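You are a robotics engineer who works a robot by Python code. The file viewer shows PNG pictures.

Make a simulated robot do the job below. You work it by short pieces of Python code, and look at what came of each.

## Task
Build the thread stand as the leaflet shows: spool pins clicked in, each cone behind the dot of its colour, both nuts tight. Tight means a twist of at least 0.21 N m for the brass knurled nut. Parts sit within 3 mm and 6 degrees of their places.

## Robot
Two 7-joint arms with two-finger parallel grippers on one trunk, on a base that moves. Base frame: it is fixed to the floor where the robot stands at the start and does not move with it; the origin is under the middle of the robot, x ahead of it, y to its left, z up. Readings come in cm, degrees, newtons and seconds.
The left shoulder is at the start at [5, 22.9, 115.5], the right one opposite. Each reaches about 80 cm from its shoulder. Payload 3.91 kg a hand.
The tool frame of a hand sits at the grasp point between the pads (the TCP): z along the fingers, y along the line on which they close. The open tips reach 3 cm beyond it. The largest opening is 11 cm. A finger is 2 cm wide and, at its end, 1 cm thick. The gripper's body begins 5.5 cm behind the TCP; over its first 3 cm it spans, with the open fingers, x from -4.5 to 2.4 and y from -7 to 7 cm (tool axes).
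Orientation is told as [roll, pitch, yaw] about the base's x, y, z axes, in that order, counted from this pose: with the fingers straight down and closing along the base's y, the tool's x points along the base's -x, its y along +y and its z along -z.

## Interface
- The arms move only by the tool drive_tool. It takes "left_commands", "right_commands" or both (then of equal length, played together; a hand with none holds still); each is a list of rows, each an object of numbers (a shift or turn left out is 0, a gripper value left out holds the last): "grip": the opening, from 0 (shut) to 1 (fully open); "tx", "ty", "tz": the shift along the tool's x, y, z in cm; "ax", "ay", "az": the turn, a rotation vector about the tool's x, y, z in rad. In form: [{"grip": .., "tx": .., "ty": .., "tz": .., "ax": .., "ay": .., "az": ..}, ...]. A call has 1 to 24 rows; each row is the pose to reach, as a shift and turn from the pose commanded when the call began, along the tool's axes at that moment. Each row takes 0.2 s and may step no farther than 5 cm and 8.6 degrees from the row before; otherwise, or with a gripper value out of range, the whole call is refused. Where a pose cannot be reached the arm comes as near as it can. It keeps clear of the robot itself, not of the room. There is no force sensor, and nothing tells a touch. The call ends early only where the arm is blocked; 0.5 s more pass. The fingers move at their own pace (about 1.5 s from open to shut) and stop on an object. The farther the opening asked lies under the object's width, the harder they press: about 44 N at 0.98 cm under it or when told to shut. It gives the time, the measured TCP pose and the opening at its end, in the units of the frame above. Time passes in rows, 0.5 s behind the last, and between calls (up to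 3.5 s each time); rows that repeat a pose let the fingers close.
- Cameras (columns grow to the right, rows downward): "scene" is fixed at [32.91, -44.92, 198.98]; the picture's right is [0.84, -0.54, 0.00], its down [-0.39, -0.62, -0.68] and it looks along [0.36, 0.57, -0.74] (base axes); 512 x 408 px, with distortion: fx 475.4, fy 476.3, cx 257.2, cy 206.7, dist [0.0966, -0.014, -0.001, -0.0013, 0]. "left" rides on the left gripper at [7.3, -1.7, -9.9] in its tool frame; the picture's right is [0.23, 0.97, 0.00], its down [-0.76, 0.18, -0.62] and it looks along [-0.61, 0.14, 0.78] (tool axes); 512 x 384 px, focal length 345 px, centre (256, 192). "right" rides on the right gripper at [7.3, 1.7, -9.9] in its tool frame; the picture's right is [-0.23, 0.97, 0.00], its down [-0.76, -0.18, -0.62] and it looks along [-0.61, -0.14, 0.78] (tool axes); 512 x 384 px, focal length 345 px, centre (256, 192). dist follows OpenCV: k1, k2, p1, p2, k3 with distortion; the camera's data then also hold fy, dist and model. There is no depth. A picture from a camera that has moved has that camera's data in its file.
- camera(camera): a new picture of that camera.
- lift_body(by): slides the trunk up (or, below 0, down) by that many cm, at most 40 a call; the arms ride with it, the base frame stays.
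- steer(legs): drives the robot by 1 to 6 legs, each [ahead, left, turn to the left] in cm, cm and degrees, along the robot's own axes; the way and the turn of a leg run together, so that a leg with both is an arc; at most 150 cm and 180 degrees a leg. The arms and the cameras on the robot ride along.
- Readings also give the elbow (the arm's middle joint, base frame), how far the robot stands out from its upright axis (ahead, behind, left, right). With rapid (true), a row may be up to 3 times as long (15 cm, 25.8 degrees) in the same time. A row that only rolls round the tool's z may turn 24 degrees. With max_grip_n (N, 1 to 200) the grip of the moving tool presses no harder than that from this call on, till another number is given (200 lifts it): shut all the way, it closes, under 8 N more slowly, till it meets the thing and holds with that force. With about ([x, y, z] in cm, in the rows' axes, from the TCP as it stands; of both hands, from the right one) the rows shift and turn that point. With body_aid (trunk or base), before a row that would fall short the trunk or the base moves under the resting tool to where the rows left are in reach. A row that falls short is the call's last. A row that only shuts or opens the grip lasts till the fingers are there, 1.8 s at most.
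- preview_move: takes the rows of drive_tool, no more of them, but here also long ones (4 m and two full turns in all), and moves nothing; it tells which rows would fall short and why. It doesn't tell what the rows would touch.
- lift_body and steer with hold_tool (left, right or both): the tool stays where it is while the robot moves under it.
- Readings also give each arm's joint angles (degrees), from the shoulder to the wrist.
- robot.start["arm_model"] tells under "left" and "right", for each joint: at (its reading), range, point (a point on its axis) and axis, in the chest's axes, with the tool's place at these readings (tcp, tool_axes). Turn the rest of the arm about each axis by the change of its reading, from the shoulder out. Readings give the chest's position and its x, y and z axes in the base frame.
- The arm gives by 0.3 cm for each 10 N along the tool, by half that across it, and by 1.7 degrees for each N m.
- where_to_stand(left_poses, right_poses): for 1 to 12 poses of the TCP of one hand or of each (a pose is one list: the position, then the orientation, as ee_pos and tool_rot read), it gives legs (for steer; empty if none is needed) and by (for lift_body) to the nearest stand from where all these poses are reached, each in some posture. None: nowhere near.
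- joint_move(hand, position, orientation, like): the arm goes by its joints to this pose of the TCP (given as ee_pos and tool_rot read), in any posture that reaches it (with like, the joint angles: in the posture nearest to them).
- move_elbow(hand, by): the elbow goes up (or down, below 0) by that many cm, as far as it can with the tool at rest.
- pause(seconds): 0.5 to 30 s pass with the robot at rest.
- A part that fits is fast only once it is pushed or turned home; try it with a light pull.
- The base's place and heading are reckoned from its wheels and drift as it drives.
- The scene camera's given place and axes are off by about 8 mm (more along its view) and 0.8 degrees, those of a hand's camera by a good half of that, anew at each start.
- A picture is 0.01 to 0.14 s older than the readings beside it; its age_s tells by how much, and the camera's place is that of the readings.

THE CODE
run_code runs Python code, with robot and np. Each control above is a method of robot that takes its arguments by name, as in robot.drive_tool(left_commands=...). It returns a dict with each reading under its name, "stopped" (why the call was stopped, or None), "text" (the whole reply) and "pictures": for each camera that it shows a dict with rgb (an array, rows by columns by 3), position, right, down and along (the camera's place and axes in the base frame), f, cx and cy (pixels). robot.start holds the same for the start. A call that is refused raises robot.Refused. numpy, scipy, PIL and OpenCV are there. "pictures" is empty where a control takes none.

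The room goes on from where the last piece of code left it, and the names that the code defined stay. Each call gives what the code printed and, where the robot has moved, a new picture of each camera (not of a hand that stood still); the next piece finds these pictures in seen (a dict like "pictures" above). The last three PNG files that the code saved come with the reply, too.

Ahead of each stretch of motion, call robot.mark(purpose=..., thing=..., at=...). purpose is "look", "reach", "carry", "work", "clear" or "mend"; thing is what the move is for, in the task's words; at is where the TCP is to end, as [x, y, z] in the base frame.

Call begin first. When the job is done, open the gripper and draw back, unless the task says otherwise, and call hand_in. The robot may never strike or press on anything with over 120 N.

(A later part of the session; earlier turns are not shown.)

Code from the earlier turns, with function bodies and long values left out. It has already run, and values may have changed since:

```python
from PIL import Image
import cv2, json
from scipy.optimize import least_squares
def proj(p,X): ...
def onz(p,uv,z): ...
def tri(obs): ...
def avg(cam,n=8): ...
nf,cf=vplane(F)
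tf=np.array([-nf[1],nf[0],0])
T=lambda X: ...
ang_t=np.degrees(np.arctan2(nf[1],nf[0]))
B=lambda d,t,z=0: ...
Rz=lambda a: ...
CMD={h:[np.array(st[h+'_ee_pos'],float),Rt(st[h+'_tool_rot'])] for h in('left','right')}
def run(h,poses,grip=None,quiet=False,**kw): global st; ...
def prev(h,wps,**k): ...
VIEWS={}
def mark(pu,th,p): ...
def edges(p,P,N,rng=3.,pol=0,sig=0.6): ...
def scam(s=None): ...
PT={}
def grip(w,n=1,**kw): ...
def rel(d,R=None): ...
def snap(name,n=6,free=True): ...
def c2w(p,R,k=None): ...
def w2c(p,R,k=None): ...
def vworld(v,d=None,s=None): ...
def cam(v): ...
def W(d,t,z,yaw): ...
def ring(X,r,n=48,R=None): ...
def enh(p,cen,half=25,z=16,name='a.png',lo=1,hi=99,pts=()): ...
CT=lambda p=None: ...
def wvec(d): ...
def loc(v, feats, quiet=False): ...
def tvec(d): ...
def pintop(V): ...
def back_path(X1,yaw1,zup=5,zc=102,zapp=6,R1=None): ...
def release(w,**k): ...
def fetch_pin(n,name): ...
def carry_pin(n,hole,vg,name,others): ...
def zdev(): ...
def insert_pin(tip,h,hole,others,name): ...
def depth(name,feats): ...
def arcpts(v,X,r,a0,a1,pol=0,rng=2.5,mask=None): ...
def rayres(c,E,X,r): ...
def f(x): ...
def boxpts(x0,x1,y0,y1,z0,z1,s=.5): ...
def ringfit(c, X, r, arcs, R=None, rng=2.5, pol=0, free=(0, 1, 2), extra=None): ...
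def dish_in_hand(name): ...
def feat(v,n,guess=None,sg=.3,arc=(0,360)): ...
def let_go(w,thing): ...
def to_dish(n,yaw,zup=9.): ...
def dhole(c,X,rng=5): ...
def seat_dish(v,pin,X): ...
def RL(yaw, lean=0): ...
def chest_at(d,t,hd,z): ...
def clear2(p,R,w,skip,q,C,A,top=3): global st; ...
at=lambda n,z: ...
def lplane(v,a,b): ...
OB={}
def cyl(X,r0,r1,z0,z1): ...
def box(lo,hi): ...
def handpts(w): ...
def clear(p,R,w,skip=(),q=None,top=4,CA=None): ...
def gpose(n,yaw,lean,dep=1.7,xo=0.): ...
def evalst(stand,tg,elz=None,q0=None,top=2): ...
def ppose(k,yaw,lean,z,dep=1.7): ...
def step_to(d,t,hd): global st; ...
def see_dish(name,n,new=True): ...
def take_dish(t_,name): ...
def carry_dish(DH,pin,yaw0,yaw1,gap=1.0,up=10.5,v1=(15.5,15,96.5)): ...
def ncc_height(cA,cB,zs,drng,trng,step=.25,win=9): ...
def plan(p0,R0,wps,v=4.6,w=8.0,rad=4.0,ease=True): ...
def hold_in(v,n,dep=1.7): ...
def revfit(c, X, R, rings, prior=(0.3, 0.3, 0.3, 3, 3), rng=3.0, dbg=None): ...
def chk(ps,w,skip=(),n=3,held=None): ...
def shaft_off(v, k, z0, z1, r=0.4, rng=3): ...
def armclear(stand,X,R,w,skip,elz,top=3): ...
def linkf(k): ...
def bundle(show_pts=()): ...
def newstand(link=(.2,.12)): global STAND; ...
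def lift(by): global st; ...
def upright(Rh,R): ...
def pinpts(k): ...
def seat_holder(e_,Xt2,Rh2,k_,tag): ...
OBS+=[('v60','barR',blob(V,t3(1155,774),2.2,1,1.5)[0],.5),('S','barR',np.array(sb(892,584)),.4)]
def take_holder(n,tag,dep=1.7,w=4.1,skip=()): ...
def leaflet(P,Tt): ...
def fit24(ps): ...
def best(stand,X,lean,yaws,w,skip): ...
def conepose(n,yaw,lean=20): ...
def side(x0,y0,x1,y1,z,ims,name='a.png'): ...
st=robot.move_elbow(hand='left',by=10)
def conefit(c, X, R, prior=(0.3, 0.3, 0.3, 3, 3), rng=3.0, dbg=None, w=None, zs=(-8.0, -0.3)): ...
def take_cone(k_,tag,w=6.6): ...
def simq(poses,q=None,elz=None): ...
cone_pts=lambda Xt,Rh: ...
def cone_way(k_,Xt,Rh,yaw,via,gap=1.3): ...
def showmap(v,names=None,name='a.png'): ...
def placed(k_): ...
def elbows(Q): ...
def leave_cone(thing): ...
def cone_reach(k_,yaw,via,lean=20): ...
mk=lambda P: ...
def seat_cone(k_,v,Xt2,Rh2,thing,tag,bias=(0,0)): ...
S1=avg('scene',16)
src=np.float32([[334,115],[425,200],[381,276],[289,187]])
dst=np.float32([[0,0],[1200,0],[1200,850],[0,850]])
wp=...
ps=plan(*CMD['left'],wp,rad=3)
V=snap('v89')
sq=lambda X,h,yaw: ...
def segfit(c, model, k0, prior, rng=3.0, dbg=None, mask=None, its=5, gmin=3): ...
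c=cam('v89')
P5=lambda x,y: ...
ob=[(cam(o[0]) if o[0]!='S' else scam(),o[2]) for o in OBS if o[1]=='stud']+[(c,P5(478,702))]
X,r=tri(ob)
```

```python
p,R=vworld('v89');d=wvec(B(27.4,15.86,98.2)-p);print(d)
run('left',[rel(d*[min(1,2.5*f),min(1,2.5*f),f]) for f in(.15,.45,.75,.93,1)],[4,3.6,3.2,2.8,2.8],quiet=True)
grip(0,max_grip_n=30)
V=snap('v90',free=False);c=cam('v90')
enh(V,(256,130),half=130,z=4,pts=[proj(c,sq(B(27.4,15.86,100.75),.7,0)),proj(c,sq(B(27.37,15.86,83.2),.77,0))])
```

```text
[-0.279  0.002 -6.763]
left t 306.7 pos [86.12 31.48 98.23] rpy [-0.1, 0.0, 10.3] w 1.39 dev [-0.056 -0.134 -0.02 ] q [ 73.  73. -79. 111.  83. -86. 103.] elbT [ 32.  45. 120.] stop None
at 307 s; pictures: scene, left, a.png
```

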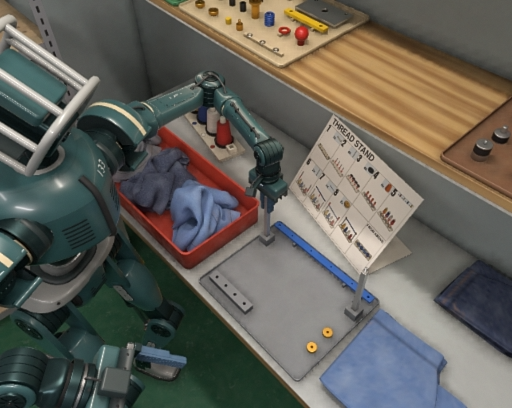

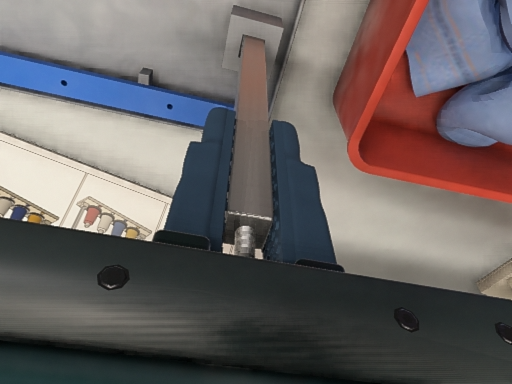

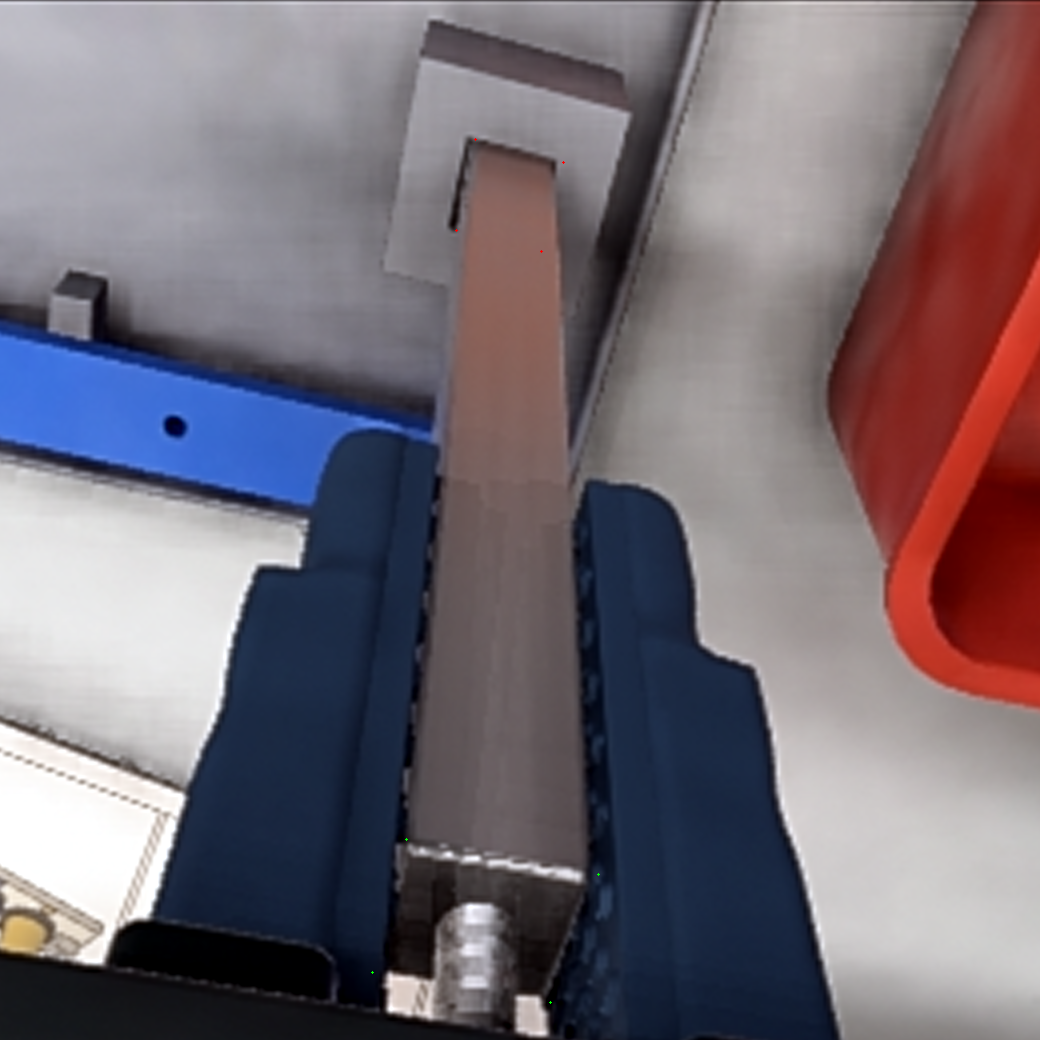

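```python
OB.pop('postL')
for bt in(59,61,62):
    for yaw in(-12.9,77.1):
        for z in(102,99):
            print(bt,yaw,z,armclear((-21.4,bt,-65,121.6),at('0sockL',z),RL(yaw,0),1.4,[],119,2))
print(st['text'][-900:])
```

```text
59 -12.9 102 ([(6.6, 'fing', 'cy_t'), (8.1, 'fore', 'strip')], array([104., 111., -91.,  42.,  78., -94., -17.]), np.float64(0.0))
59 -12.9 99 ([(4.2, 'fing', 'cy_t'), (5.4, 'fing', 'cy')], array([ 102.,  111., -100.,   42.,   85.,  -88.,  -17.]), np.float64(0.0))
59 77.1 102 ([(2.6, 'upper', 'strip'), (3.2, 'fore', 'strip')], array([ -64.,  110.,  -89.,   42.,   65.,   80., -148.]), np.float64(0.0))
59 77.1 99 ([(3.2, 'upper', 'strip'), (3.9, 'fore', 'strip')], array([ -64.,  108.,  -81.,   42.,   59.,   75., -146.]), np.float64(0.0))
61 -12.9 102 ([(6.6, 'fing', 'cy_t'), (8.1, 'fore', 'strip')], array([103., 112., -92.,  47.,  80., -94., -13.]), np.float64(0.0))
61 -12.9 99 ([(4.2, 'fing', 'cy_t'), (5.4, 'fing', 'cy')], array([ 102.,  112., -100.,   47.,   86.,  -88.,  -13.]), np.float64(0.0))
61 77.1 102 ([(1.7, 'upper', 'strip'), (2.4, 'fore', 'strip')], array([ -64.,  114.,  -87.,   47.,   64.,   78., -148.]), np.float64(0.0))
61 77.1 99 ([(2.3, 'upper', 'strip'), (3.0, 'fore', 'strip')], array([ -64.,  112.,  -80.,   47.,   58.,   73., -147.]), np.float64(0.0))
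62 -12.9 102 ([(6.6, 'fing', 'cy_t'), (8.1, 'fore', 'strip')], array([103., 112., -93.,  49.,  80., -94., -11.]), np.float64(0.0))
62 -12.9 99 ([(4.2, 'fing', 'cy_t'), (5.4, 'fing', 'cy')], array([ 102.,  112., -100.,   49.,   86.,  -88.,  -11.]), np.float64(0.0))
62 77.1 102 ([(1.4, 'upper', 'strip'), (2.0, 'fore', 'strip')], array([ -64.,  116.,  -86.,   49.,   63.,   77., -148.]), np.float64(0.0))
62 77.1 99 ([(1.9, 'upper', 'strip'), (2.6, 'fore', 'strip')], array([ -64.,  114.,  -80.,   49.,   58.,   72., -147.]), np.float64(0.0))
time_s: 306.7
left_ee_pos: [86.12, 31.48, 98.23]
left_tool_rot: [-0.1, 0.0, 10.3]
left_gripper_width: 1.39
left_joint angles: [72.7, 73.1, -79.3, 111.1, 83.2, -86.3, 102.8]
left_elbow: [85.57, 61.65, 119.54]
right_ee_pos: [35.89, -15.81, 128.88]
right_tool_rot: [0.1, -61.8, -32.2]
right_gripper_width: 10.99
right_joint angles: [87.4, 79.8, -56.4, 112.1, -90.8, 58.2, -166.9]
right_elbow: [-2.42, 3.61, 123.03]
left joints allow a turn about the tool's z of: [270.0, -70.0]
trunk travel left (down, up): [-44.0, 6.3]
robot x, y, heading: [33.94, 44.2, -54.8]
stands out: [55.4, 29.5, 58.4, 59.5]
chest position: [34.06, 44.25, 122.31]
chest axes: [[0.5763, -0.8172, 0.0], [0.8172, 0.5763, 0.0], [0.0, 0.0, 1.0]]
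at 307 s; pictures: none, as the robot has not moved
```

```python
p,R=c2w(*CMD['left'])
held=np.vstack([ring([0,0,z],1.,8) for z in np.arange(4,18.1,2)])
wp=[(*w2c(p+[0,0,4.6],R),.55),w2c(B(32,16.5,104),RL(-5,0)),w2c(B(38,19,104),RL(-12.9,0))]
ps=plan(*CMD['left'],wp,rad=2.2);chk(ps,1.4,held=held,skip=['blockL'],n=3);print([T(c2w(*q)[0]).round(1).tolist() for q in ps])
for tt in(25,32,42):
    pw,Rw=B(38,tt,104),RL(-12.9,0);P=pw+held@Rw.T;Tt=np.stack([P@nf-cf,P@tf,P[:,2]],1)
    print(tt,clear(pw,Rw,1.4,['floor'],None,2),min((round(float(f(P,Tt).min()),1),k) for k,f in OB.items() if k!='floor'))
assert np.abs(ps[1][0][:2]-CMD['left'][0][:2]).max()<.02
```

```text
7 rows; end q [ 78.  79. -75.  96.  88. -93.  69.] maxj4 112 min room [((3.3, 'held', 'bar'), 2), ((3.3, 'held', 'bar'), 3), ((3.3, 'held', 'bar'), 4)]
[[27.3, 15.9, 99.4], [27.3, 15.9, 101.7], [29.3, 16.2, 103.3], [33.2, 17.0, 104.0], [35.9, 18.1, 104.0], [37.4, 18.8, 104.0], [38.0, 19.0, 104.0]]
25 [(6.0, 'wrist', 'strip'), (7.2, 'wrist', 'shelf')] (6.0, 'bin')
32 [(6.0, 'wrist', 'strip'), (7.2, 'wrist', 'shelf')] (6.0, 'bin')
42 [(6.0, 'wrist', 'strip'), (7.2, 'wrist', 'shelf')] (6.0, 'bin')
at 307 s; pictures: none, as the robot has not moved
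```

```python
ps=[w2c(p+[0,0,z],R) for z in(.9,2.6,4.4)]+[w2c(B(28.3,16,103.7),RL(-1,0)),w2c(B(31.3,16.6,104),RL(-4.5,0)),w2c(B(34.8,17.7,104),RL(-9,0)),w2c(B(37.3,18.7,104),RL(-12,0)),w2c(B(38,19,104),RL(-12.9,0))]
mark('carry','left post',at('0sockL',99.3));run('left',ps,0)
V=snap('v91',free=False);assert abs(st['left_gripper_width']-1.39)<.1
enh(V,(256,50),half=50,z=10)
step_to(-21.3,59.5,-65)
```

```text
left t 309.0 pos [ 96.02  36.46 103.9 ] rpy [0.0, -0.1, -2.6] w 1.38 dev [-0.11  -0.098 -0.111] q [ 82.  79. -79.  96.  89. -94.  69.] elbT [ 32.  48. 121.] stop None
base [-21.136  59.579   0.   ] -65.47193286445074 None
left t 311.0 pos [ 92.35  57.83 103.87] rpy [-0.1, -0.1, -2.7] w 1.38 dev [0. 0. 0.] q [ 82.  79. -79.  96.  89. -93.  69.] elbT [ 32.  70. 121.] stop None
at 311 s; pictures: scene, right, left, a.png
```

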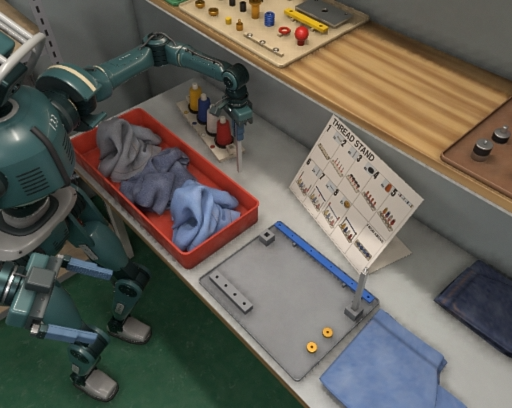

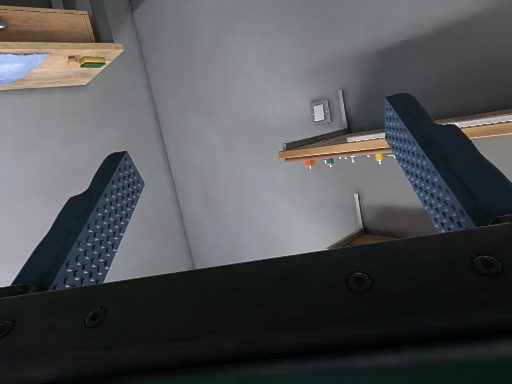

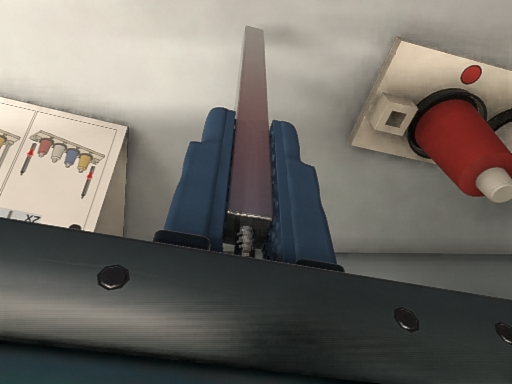

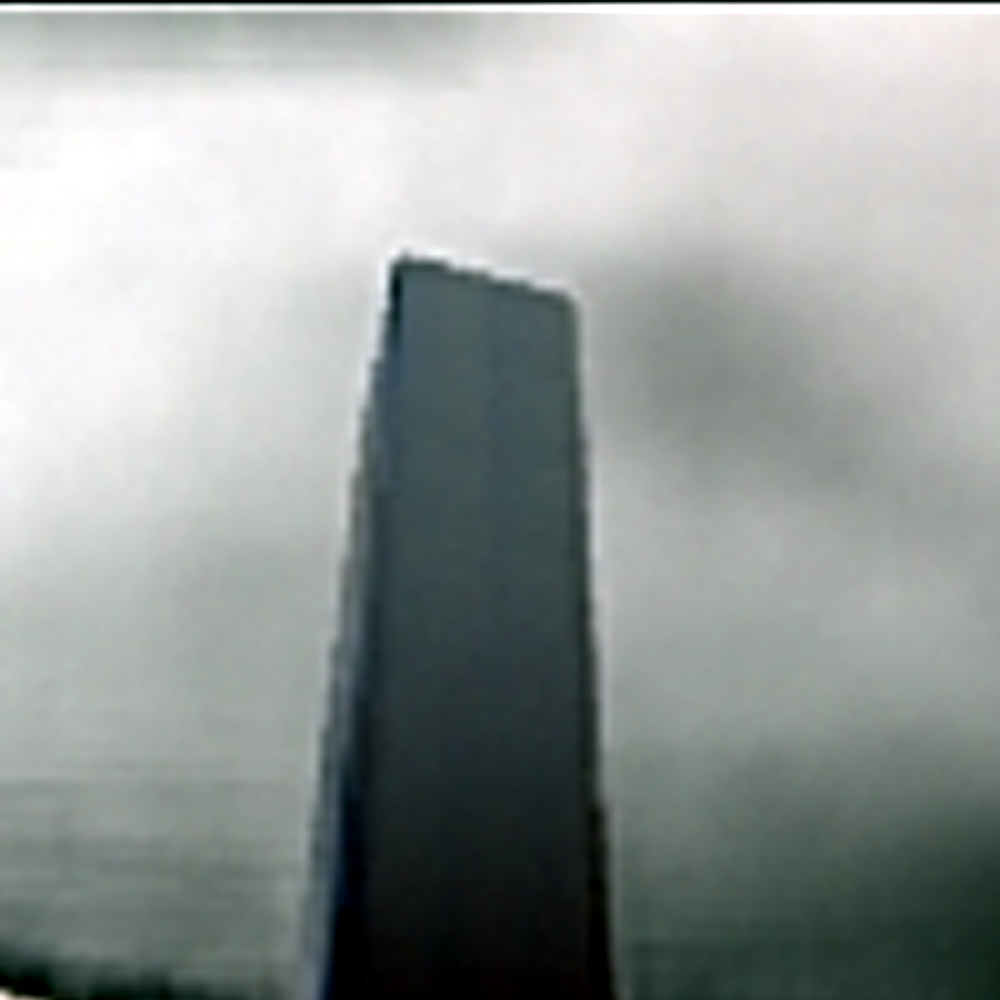

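```python
V=snap('v92');feat('v92','0dr',guess=(471.5,74.5));feat('v92','0sock',guess=(396,119));bundle()
def postmodel(k,h=.7):
    # k: foot centre (3), shoulder centre (3), yaw ; tool frame (z towards the foot)
    F,S=k[:3],k[3:6];a=(F-S)/np.linalg.norm(F-S);ex=np.array([np.cos(np.radians(k[6])),np.sin(np.radians(k[6])),0]);ex-=a*(a@ex);ex/=np.linalg.norm(ex);ey=np.cross(a,ex)
    P=lambda f,sx,sy:S+f*(F-S)+h*(sx*ex+sy*ey)
    return [(P(1,1,-.8),P(1,1,.8)),(P(.97,1,1),P(.36,1,1)),(P(.97,1,-1),P(.36,1,-1)),(P(.9,-1,-1),P(.5,-1,-1)),(P(0,1,-.8),P(0,1,.8)),(P(.03,1,1),P(.14,1,1)),(P(.03,1,-1),P(.14,1,-1))]
k0=np.array([0,0,17.87,0,0,-2.55,0.])
for v in('v91','v92'):
  for zf in(17.87,17.3):
    dbg=[];k0[2]=zf;k,r=segfit(CT(VIEWS[v]),postmodel,k0,[.4,.4,.01,.2,.1,.02,.3],dbg=dbg,rng=3);print(v,k.round(3),r)
enh(V,(256,120),half=120,z=4,pts=dbg)
S1=avg('scene',16);cs=scam();cs['rgb']=S1['rgb'];p,R=vworld('v92')
enh(cs,(238,155),half=25,z=16,name='b.png',pts=[proj(cs,p+sq(np.zeros(3),.7,-12.9)-[0,0,17.87]),proj(cs,p+sq(np.zeros(3),.7,-12.9)-[0,0,17.3])])
```

```text
0dr T [42.474 60.95  81.529] r 0.929 res 0.08 n 72
0sock [46.013 54.159 83.71 ]
chi2 294 nobs 222 m [-0.147  0.322  0.166  0.125 -0.387 -0.44 ] big [('v58', 'topy', array([2.6, 0.8]))]
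stand [-0.088  0.438 -0.009  0.078] G [ 0.018  0.012  0.034  0.022  0.043 -0.032]
v91 [-0.026 -0.023 17.87  -0.501  0.123 -2.132 -0.832] [-0.03, 0.07, -0.11, 0.05, 0.02, 0.09, -0.09]
v91 [ 0.104 -0.051 17.301 -0.535  0.135 -2.089 -1.235] [0.01, -0.04, 0.07, 0.12, 0.01, 0.11, -0.07]
v92 [-0.093  0.104 17.872 -0.168  0.072 -2.511 -7.969] [0.66, -0.26, 0.71, 0.09, -0.0, 0.02, 0.07]
v92 [-0.052  0.095 17.302 -0.17   0.075 -2.507 -8.228] [1.72, -0.29, 0.68, 0.06, 0.03, 0.0, 0.05]
at 311 s; pictures: a.png, b.png
```

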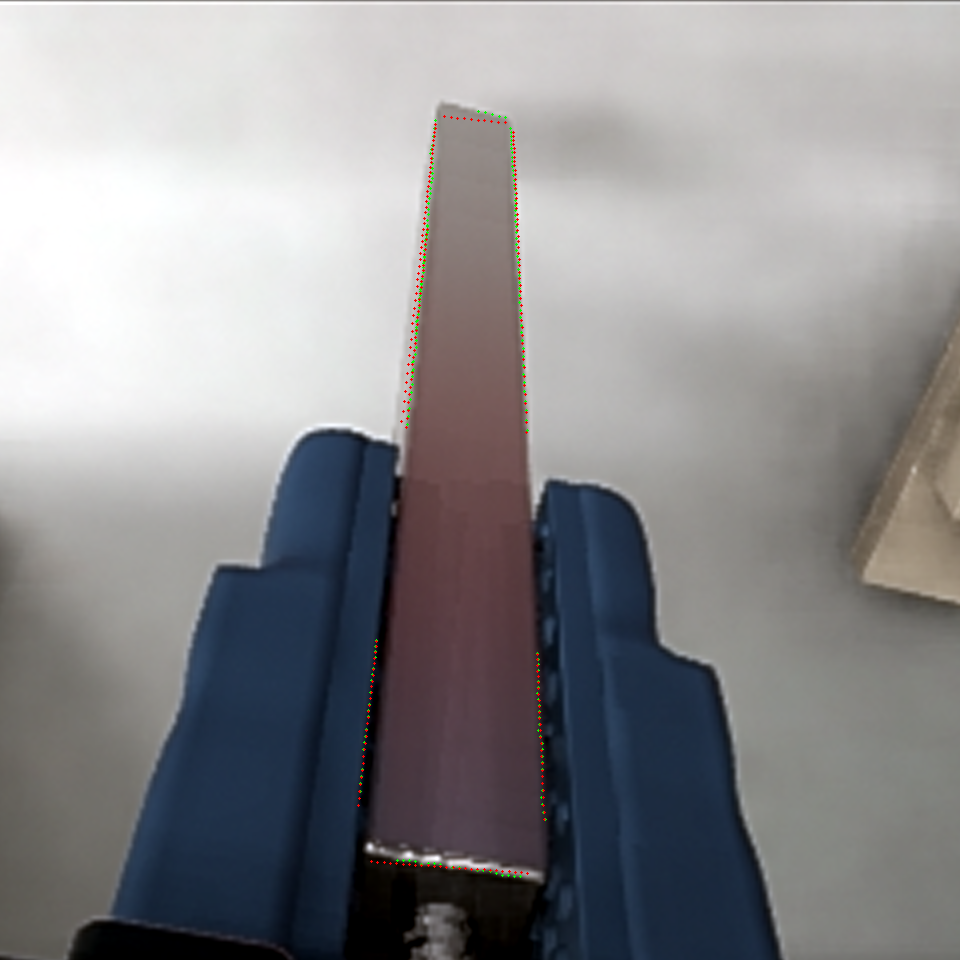

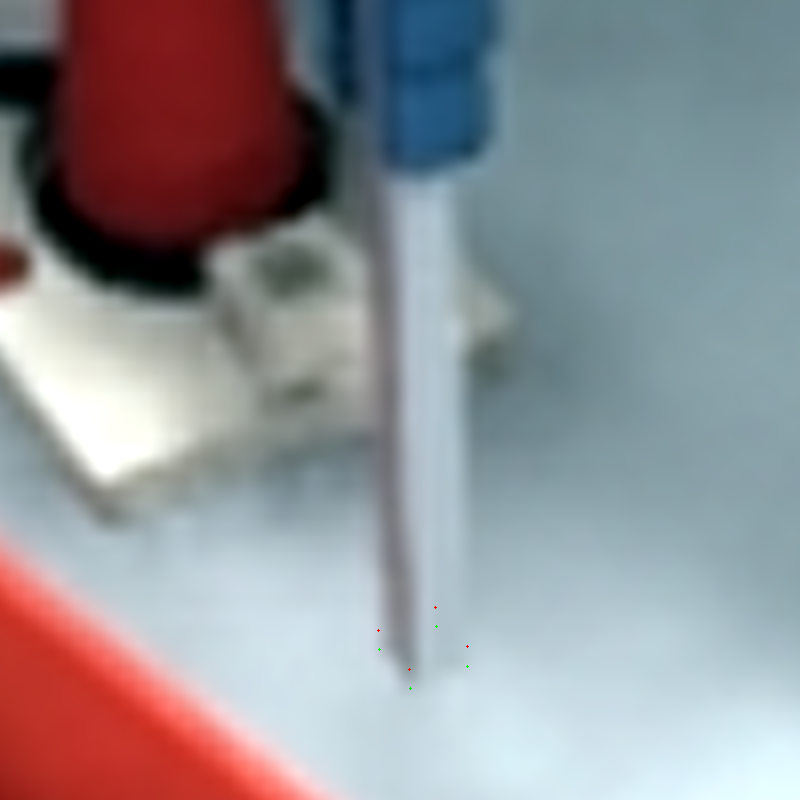

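```python
FT=np.array([-.03,-.02,17.85]);Rs=RL(-12.9,0);tgt=PT['0sockL']+[0,0,.9]-Rs@FT
wp=[w2c(B(39.5,62,104),Rs),w2c(B(46.3,88.5,104),Rs),w2c(tgt+B(-1.5,.7,1.3)-B(0,0),Rs),(*w2c(tgt,Rs),.5)]
ps=plan(*CMD['left'],wp,v=4.2,rad=3.5);Q=chk(ps,1.4,held=held,n=5);prev('left',wp+[w2c(tgt-[0,0,4],Rs)]);print([T(c2w(*q)[0]).round(1).tolist() for q in ps])
```

```text
17 rows; end q [ 85. 112. -91.  45.  95. -87. -15.] maxj4 110 min room [((1.9, 'held', 'pdy'), 16), ((2.1, 'held', 'cy'), 15), ((2.4, 'held', 'cy'), 14), ((2.6, 'held', 'cy'), 13), ((3.4, 'held', 'cy'), 12)]
16 rows
every row is in reach
[[38.4, 42.9, 103.9], [38.6, 46.9, 103.9], [38.8, 50.9, 103.9], [39.1, 54.9, 104.0], [39.3, 58.9, 104.0], [39.8, 62.9, 104.0], [40.7, 66.8, 104.0], [41.7, 70.7, 104.0], [42.7, 74.5, 104.0], [43.7, 78.4, 104.0], [44.7, 82.3, 104.0], [45.8, 86.2, 104.0], [48.0, 88.7, 103.9], [51.7, 89.7, 103.7], [53.3, 89.6, 103.1], [53.9, 89.3, 102.6], [54.1, 89.2, 102.5]]
at 311 s; pictures: scene
```

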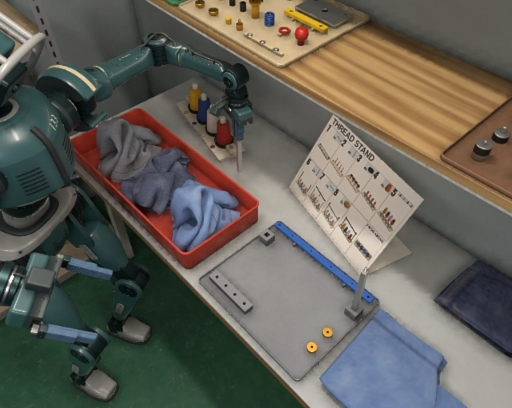

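```python
wp=[w2c(B(39.3,62,104),Rs),w2c(B(46,90,104),Rs),w2c(tgt+B(-1.5,.9,1.3)-B(0,0),Rs),(*w2c(tgt,Rs),.5)]
ps=plan(*CMD['left'],wp,v=4.2,rad=3.5)
run('left',ps,0)
V=snap('v93',10);c=cam('v93');p,R=vworld('v93')
showmap('v93',name='b.png')
enh(V,(256,40),half=40,z=12,pts=[proj(c,sq(PT['0sockL'],.745,-12.9)),proj(c,sq(PT['0sockL'],1.485,-12.9)),proj(c,sq(p+R@FT,.7,-12.9))])
```

```text
left t 314.9 pos [ 99.45 108.21 102.5 ] rpy [-0.1, -0.1, -2.7] w 1.38 dev [ 0.086 -0.017  0.084] q [ 85. 112. -91.  44.  96. -87. -16.] elbT [ 24.  86. 123.] stop None
0hy [182.8   8.1]
0sockL [253.1  33.8]
topy [162.2  33.9]
at 315 s; pictures: scene, left, b.png, a.png
```

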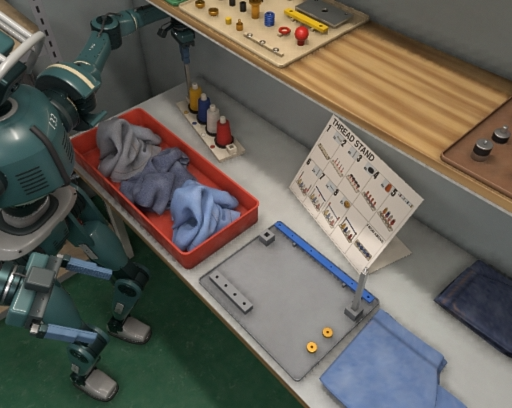

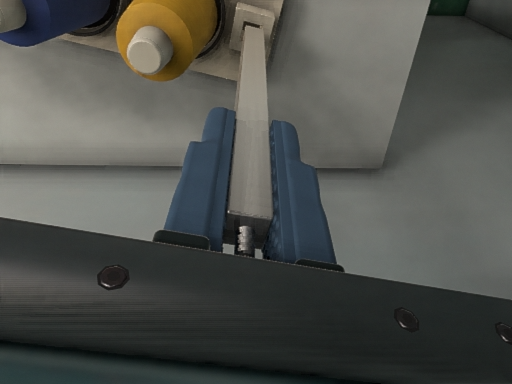

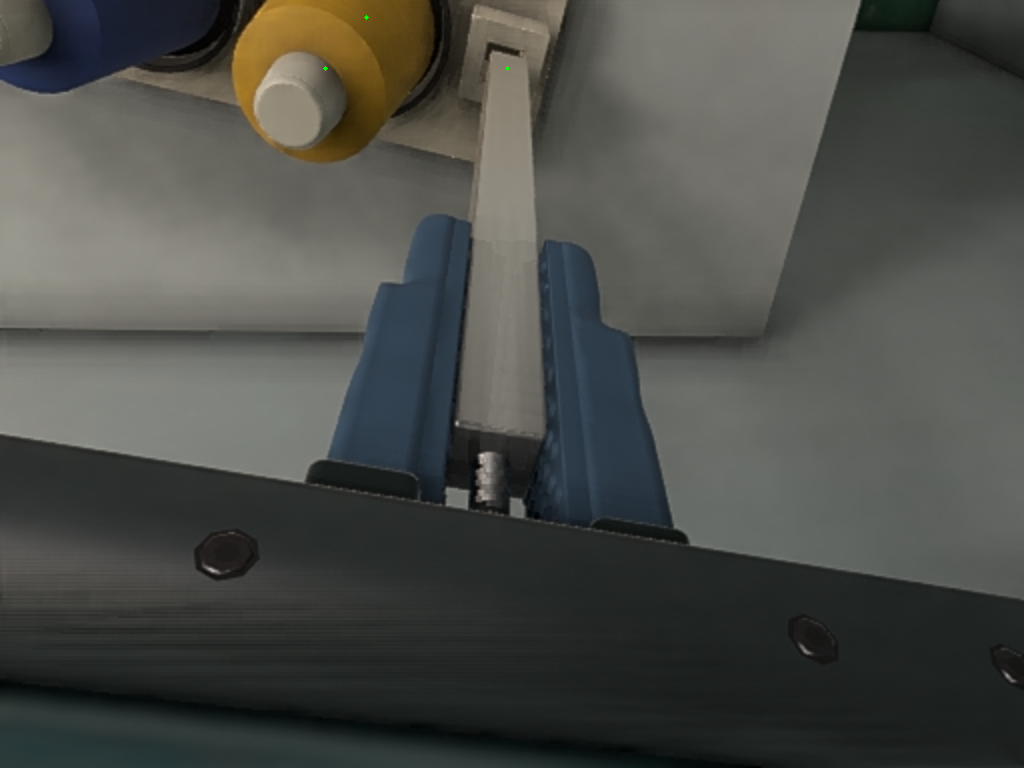

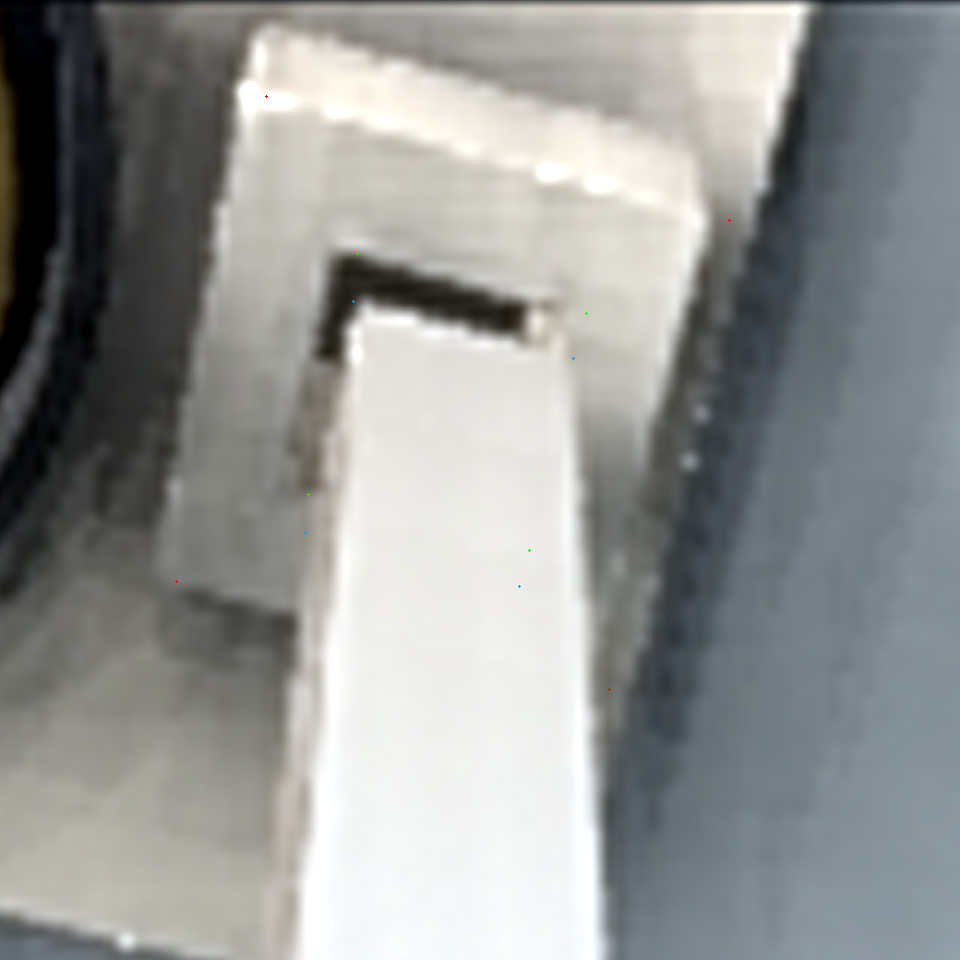

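```python
def sockfit(v,n,yaw=-12.9,guess=(0,0),dbg=None):
    c=cam(v);Ry=Rz(yaw+ang_t)
    def m(k):
        P=lambda a,b:PT[n]+Ry@[k[0],k[1],0]+Rz(yaw+ang_t+k[2])@[a,b,0];h,H=k[3],k[4]
        return [(P(-h,-.6),P(-h,.35)),(P(-.6,-h),P(-.25,-h)),(P(-1.2,-H),P(1.2,-H)),(P(-1.2,H),P(.3,H)),(P(H,-1.3),P(H,-.85))]
    k,r=segfit(c,m,[*guess,0,.745,1.485],[.3,.3,1,.01,.03],dbg=dbg,rng=2.2);print('socket',k.round(3),r);return PT[n]+Ry@[k[0],k[1],0],k[2]
def footfit(v,F0,dbg=None,rng=2):
    def m(k):
        F=np.array([k[0],k[1],F0[2]]);h=k[2];P=lambda f,sx,sy:F*f+h*np.array([sx,sy,0])
        return [(P(1,1,-.75),P(1,1,.6)),(P(.985,1,1),P(.6,1,1)),(P(.985,1,-1),P(.6,1,-1))]
    k,r=segfit(CT(VIEWS[v]),m,[F0[0],F0[1],.7],[.3,.3,.05],dbg=dbg,rng=rng);print('foot',k.round(3),r);return np.array([k[0],k[1],F0[2]])
dbg=[];Sx,dy=sockfit('v93','0sockL',guess=(-.03,-.14),dbg=dbg)
for v in('v91','v92'):footfit(v,FT)
F=footfit('v93',FT,dbg)
p,R=vworld('v93');e=Sx-(p+R@F);print('to go (tool)',R.T@e,'axis',R[:,2],'yaw',np.degrees(np.arctan2(-R[1,0],-R[0,0]))-ang_t)
enh(V,(256,40),half=40,z=12,pts=dbg)
```

```text
socket [ 0.016 -0.148 -0.238  0.745  1.498] [-0.06, -0.07, -0.02, -0.01, 0.11]
foot [-0.049 -0.068  0.721] [-0.03, 0.0, -0.05]
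foot [-0.013 -0.02   0.684] [-0.02, 0.0, 0.06]
foot [-0.005 -0.031  0.695] [0.01, -0.01, -0.03]
to go (tool) [-0.025 -0.1    0.929] axis [ 0.001 -0.002 -1.   ] yaw -12.946167178275717
at 315 s; pictures: a.png
```

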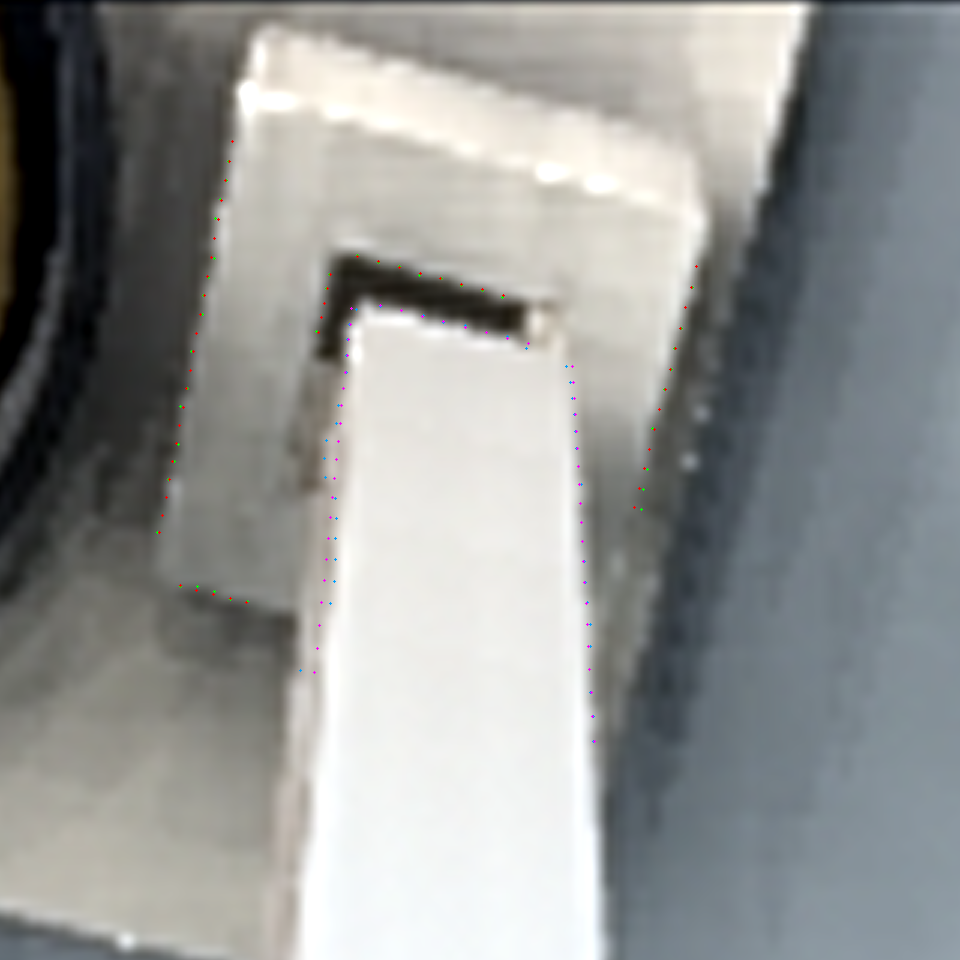

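```python
run('left',[rel(tvec([-.025,-.1,.5])),rel(tvec([-.025,-.1,.72]))],0)
def postcheck(v,n,guess):
    V=snap(v,10,free=False);dbg=[];Sx,dy=sockfit(v,n,guess=guess,dbg=dbg);p,R=vworld(v);e=Sx-(p+R@F);print('to go (tool)',R.T@e,'zdev',zdev())
    enh(V,(256,40),half=40,z=12,pts=dbg+[proj(CT(V),[F+[.7,.7,0],F+[.7,-.7,0]])]);return R.T@e
e=postcheck('v94','0sockL',(.016,-.148))
```

```text
left t 315.5 pos [ 99.62 108.12 101.62] rpy [-0.1, -0.1, -2.7] w 1.38 dev [ 0.236 -0.006 -0.076] q [ 86. 112. -93.  45.  96. -86. -15.] elbT [ 24.  86. 122.] stop None
socket [ 0.081 -0.03  -0.121  0.677  1.493] [-0.24, -0.02, -0.03, 0.07, 0.74]
to go (tool) [-0.003  0.043  0.081] zdev -0.12438582107918705
at 316 s; pictures: scene, left, a.png
```

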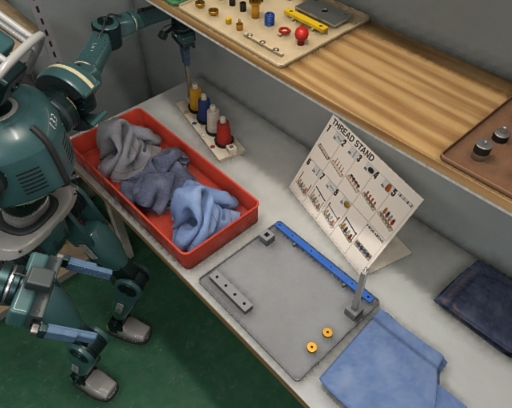

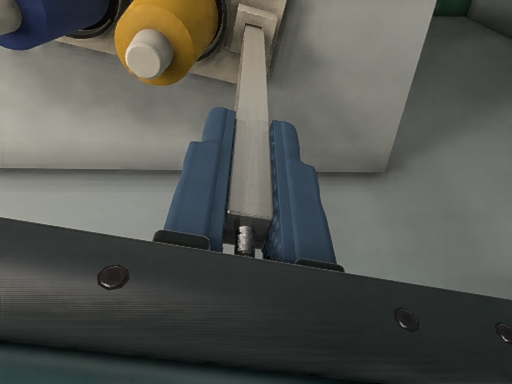

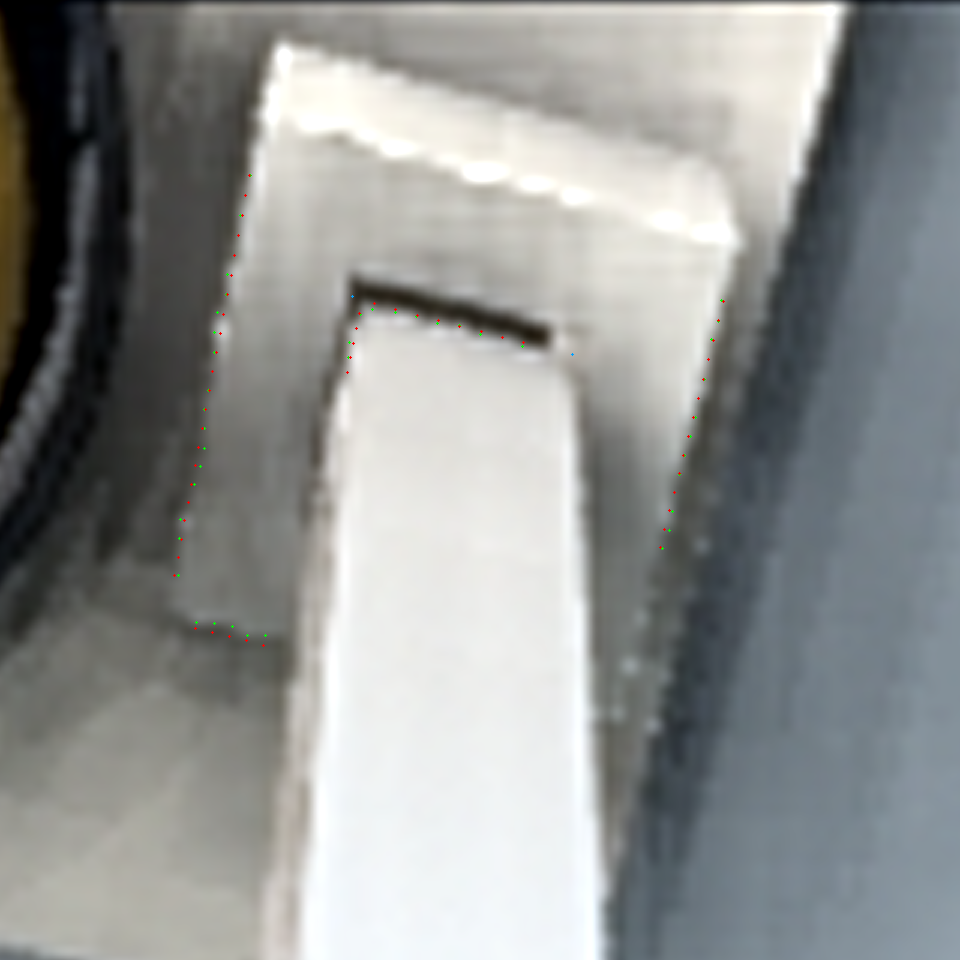

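```python
def sock2(v,n,guess,yaw=-12.9,dbg=None):
    c=cam(v);Ry=Rz(yaw+ang_t)
    def m(k):
        P=lambda a,b,z=0:PT[n]+Ry@[k[0]+a,k[1]+b,z];H=1.498
        return [(P(-1.2,-H),P(1.2,-H)),(P(-1.2,H),P(.1,H)),(P(H,-1.3),P(H,-.85))]
    k,r=segfit(c,m,[*guess],[.3,.3],dbg=dbg,rng=2.);print('socket',k.round(3),r);return PT[n]+Ry@[k[0],k[1],0]
for v,g in(('v93',(.016,-.148)),('v94',(.03,-.03))):
    Sx=sock2(v,'0sockL',g);p,R=vworld(v);print(v,R.T@(Sx-(p+R@F)))
# direct registration of the socket's top face, rectified to the tool's frame
def rect(v,X,yaw,half=2.2,res=.02):
    c=cam(v);g=np.arange(-half,half,res);A,Bq=np.meshgrid(g,g,indexing='ij');Ry=Rz(yaw+ang_t)
    P=X+np.stack([A,Bq,0*A],-1)@Ry.T;U=proj(c,P.reshape(-1,3)).reshape(*A.shape,2).astype(np.float32)
    return cv2.remap(c['rgb'].astype(np.float32).mean(2),U[...,0],U[...,1],cv2.INTER_CUBIC),g
import matplotlib;matplotlib.use('Agg')
```

```text
socket [ 0.003 -0.147] [-0.02, 0.03, -0.0]
v93 [-0.012 -0.099  0.929]
socket [ 0.021 -0.029] [0.01, 0.0, 0.05]
v94 [0.056 0.043 0.081]
Traceback (most recent call last):
  File "code182", line 14, in <module>
    import matplotlib;matplotlib.use('Agg')
    ^^^^^^^^^^^^^^^^^
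ModuleNotFoundError: No module named 'matplotlib'
at 316 s; pictures: none, as the robot has not moved
```

```python
run('left',[rel(tvec([.04,.04,z])) for z in(0.02,.25,.65)],0)
def postcheck(v,n,guess=(0,0)):
    V=snap(v,10,free=False);dbg=[];Sx=sock2(v,n,guess,dbg=dbg);p,R=vworld(v);e=Sx-(p+R@F);print('to go (tool)',R.T@e,'zdev',zdev())
    enh(V,(256,40),half=40,z=12,pts=dbg+[proj(CT(V),[F+[.7,.7,0],F+[.7,-.7,0]])]);return R.T@e
e=postcheck('v95','0sockL',(.02,-.08))
```

```text
left t 316.4 pos [ 99.55 108.18 101.19] rpy [-0.1, -0.1, -2.7] w 1.38 dev [0.203 0.012 0.144] q [ 87. 112. -95.  45.  97. -85. -15.] elbT [ 24.  85. 122.] stop None
socket [ 0.096 -0.094] [-0.09, 0.16, -0.02]
to go (tool) [-0.053 -0.009 -0.391] zdev 0.0956141789207976
at 316 s; pictures: scene, left, a.png
```

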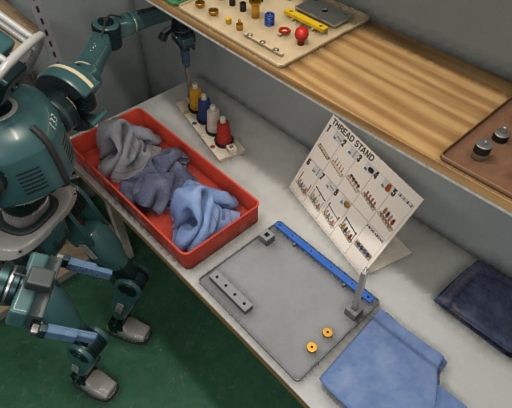

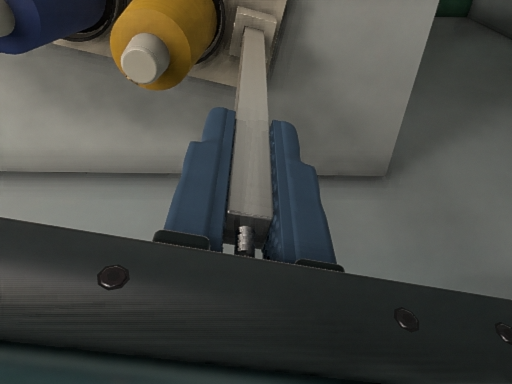

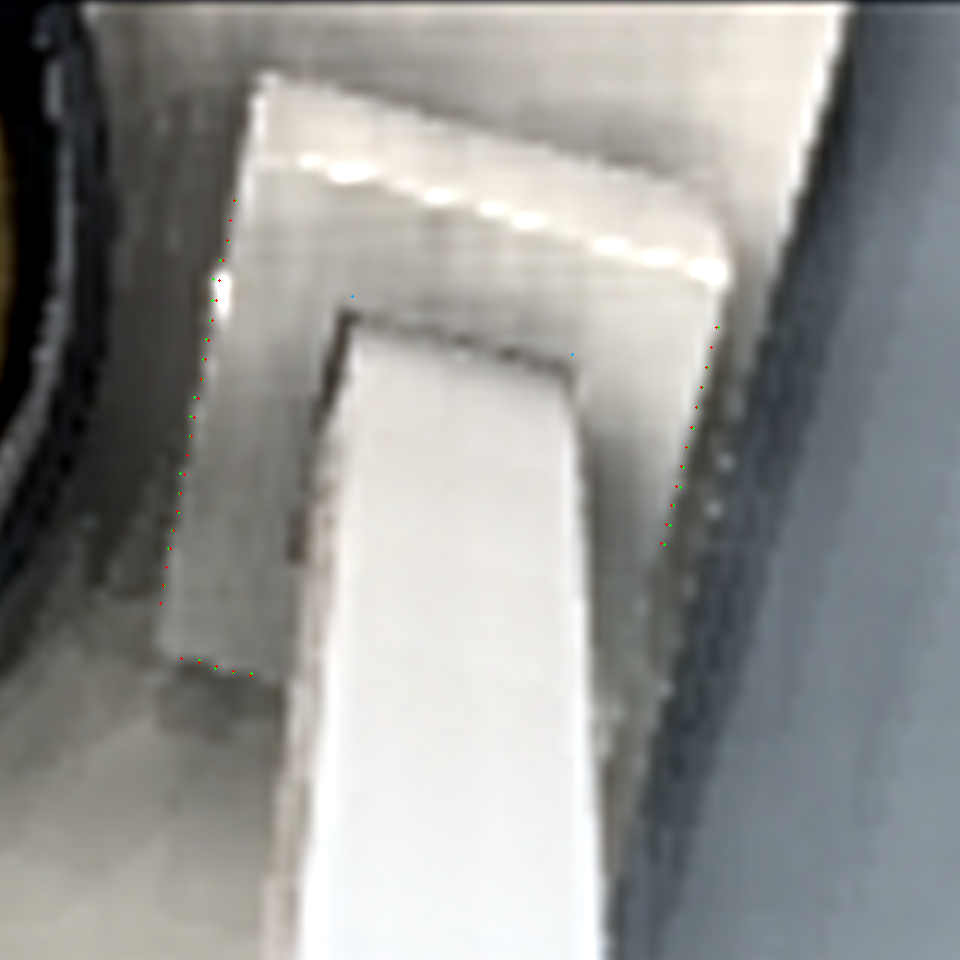

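```python
mark('work','left post',CMD['left'][0]-[0,0,2.2])
run('left',[rel(tvec([-.02,0,z])) for z in(.5,1.2,1.8,2.1)],0)
e=postcheck('v96','0sockL',(.05,-.08))
```

```text
left t 317.7 pos [ 99.53 108.3   98.97] rpy [-0.1, -0.1, -2.7] w 1.38 dev [0.162 0.134 0.024] q [  90.  111. -101.   44.   98.  -82.  -16.] elbT [ 25.  85. 122.] stop None
socket [ 0.107 -0.028] [-0.0, 0.02, -0.0]
to go (tool) [-0.015 -0.009 -2.546] zdev -0.024385821079192738
at 318 s; pictures: scene, left, a.png
```

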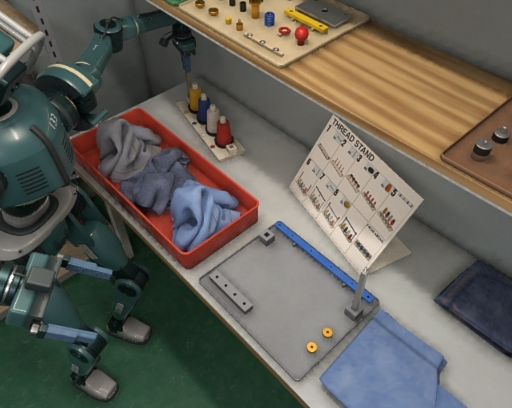

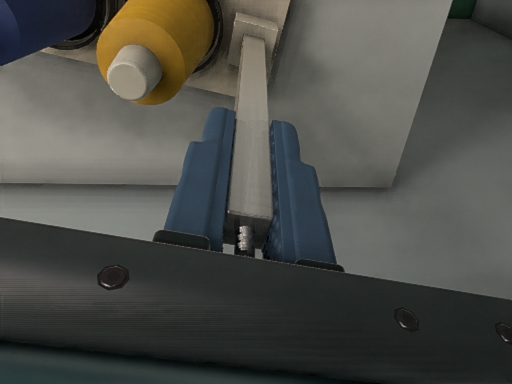

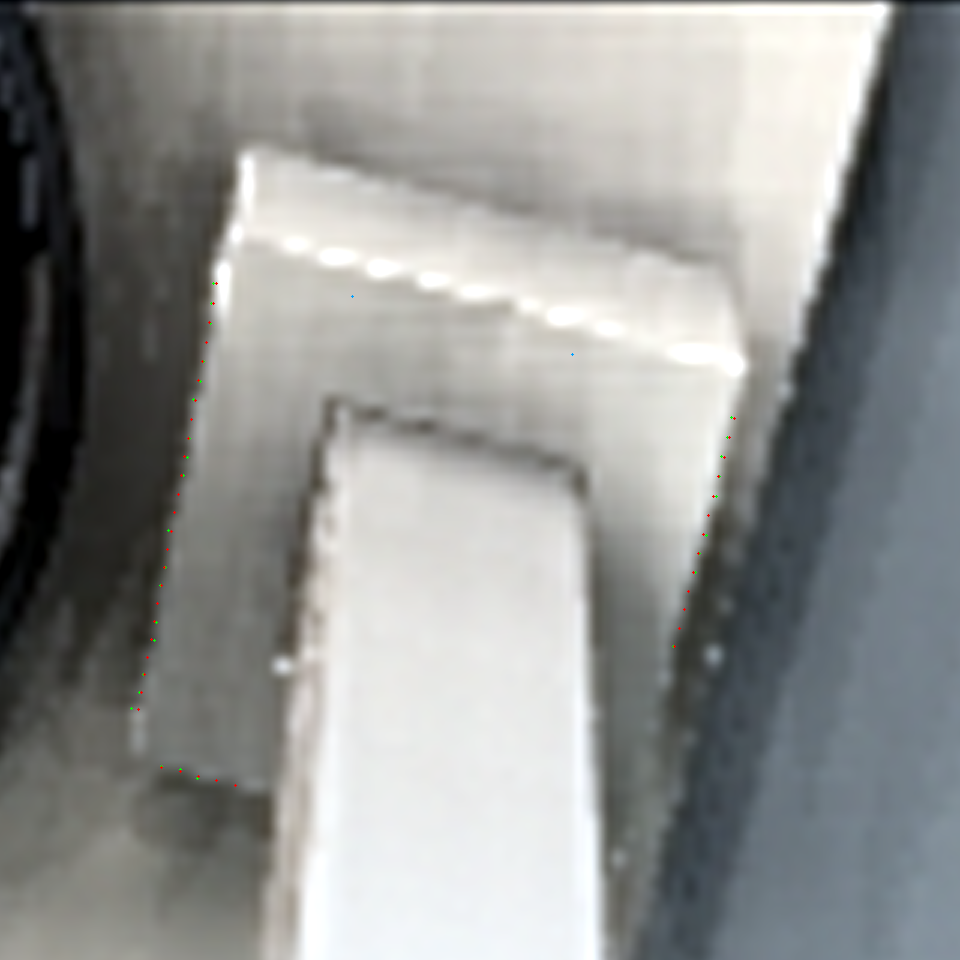

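```python
run('left',[rel(tvec([0,0,z])) for z in(.45,.9)],0);print(zdev())
if zdev()<.25:
    run('left',[rel(tvec([0,0,z])) for z in(.3,.55)],0);print(zdev())
e=postcheck('v97','0sockL',(.08,-.05))
```

```text
left t 318.6 pos [ 99.53 108.15  98.15] rpy [-0.1, -0.1, -2.9] w 1.38 dev [ 0.161 -0.015  0.104] q [  91.  111. -103.   43.   99.  -81.  -16.] elbT [ 25.  85. 121.] stop None
0.05561417892080556
left t 319.2 pos [ 99.41 108.06  98.2 ] rpy [0.1, -0.4, -2.8] w 1.38 dev [ 0.041 -0.105  0.704] q [  91.  111. -104.   44.   99.  -81.  -16.] elbT [ 25.  85. 121.] stop None
0.6556141789207999
socket [ 0.032 -0.142] [-0.01, 0.02, -0.04]
to go (tool) [-0.022  0.015 -3.326] zdev 0.6556141789207999
at 319 s; pictures: scene, left, a.png
```

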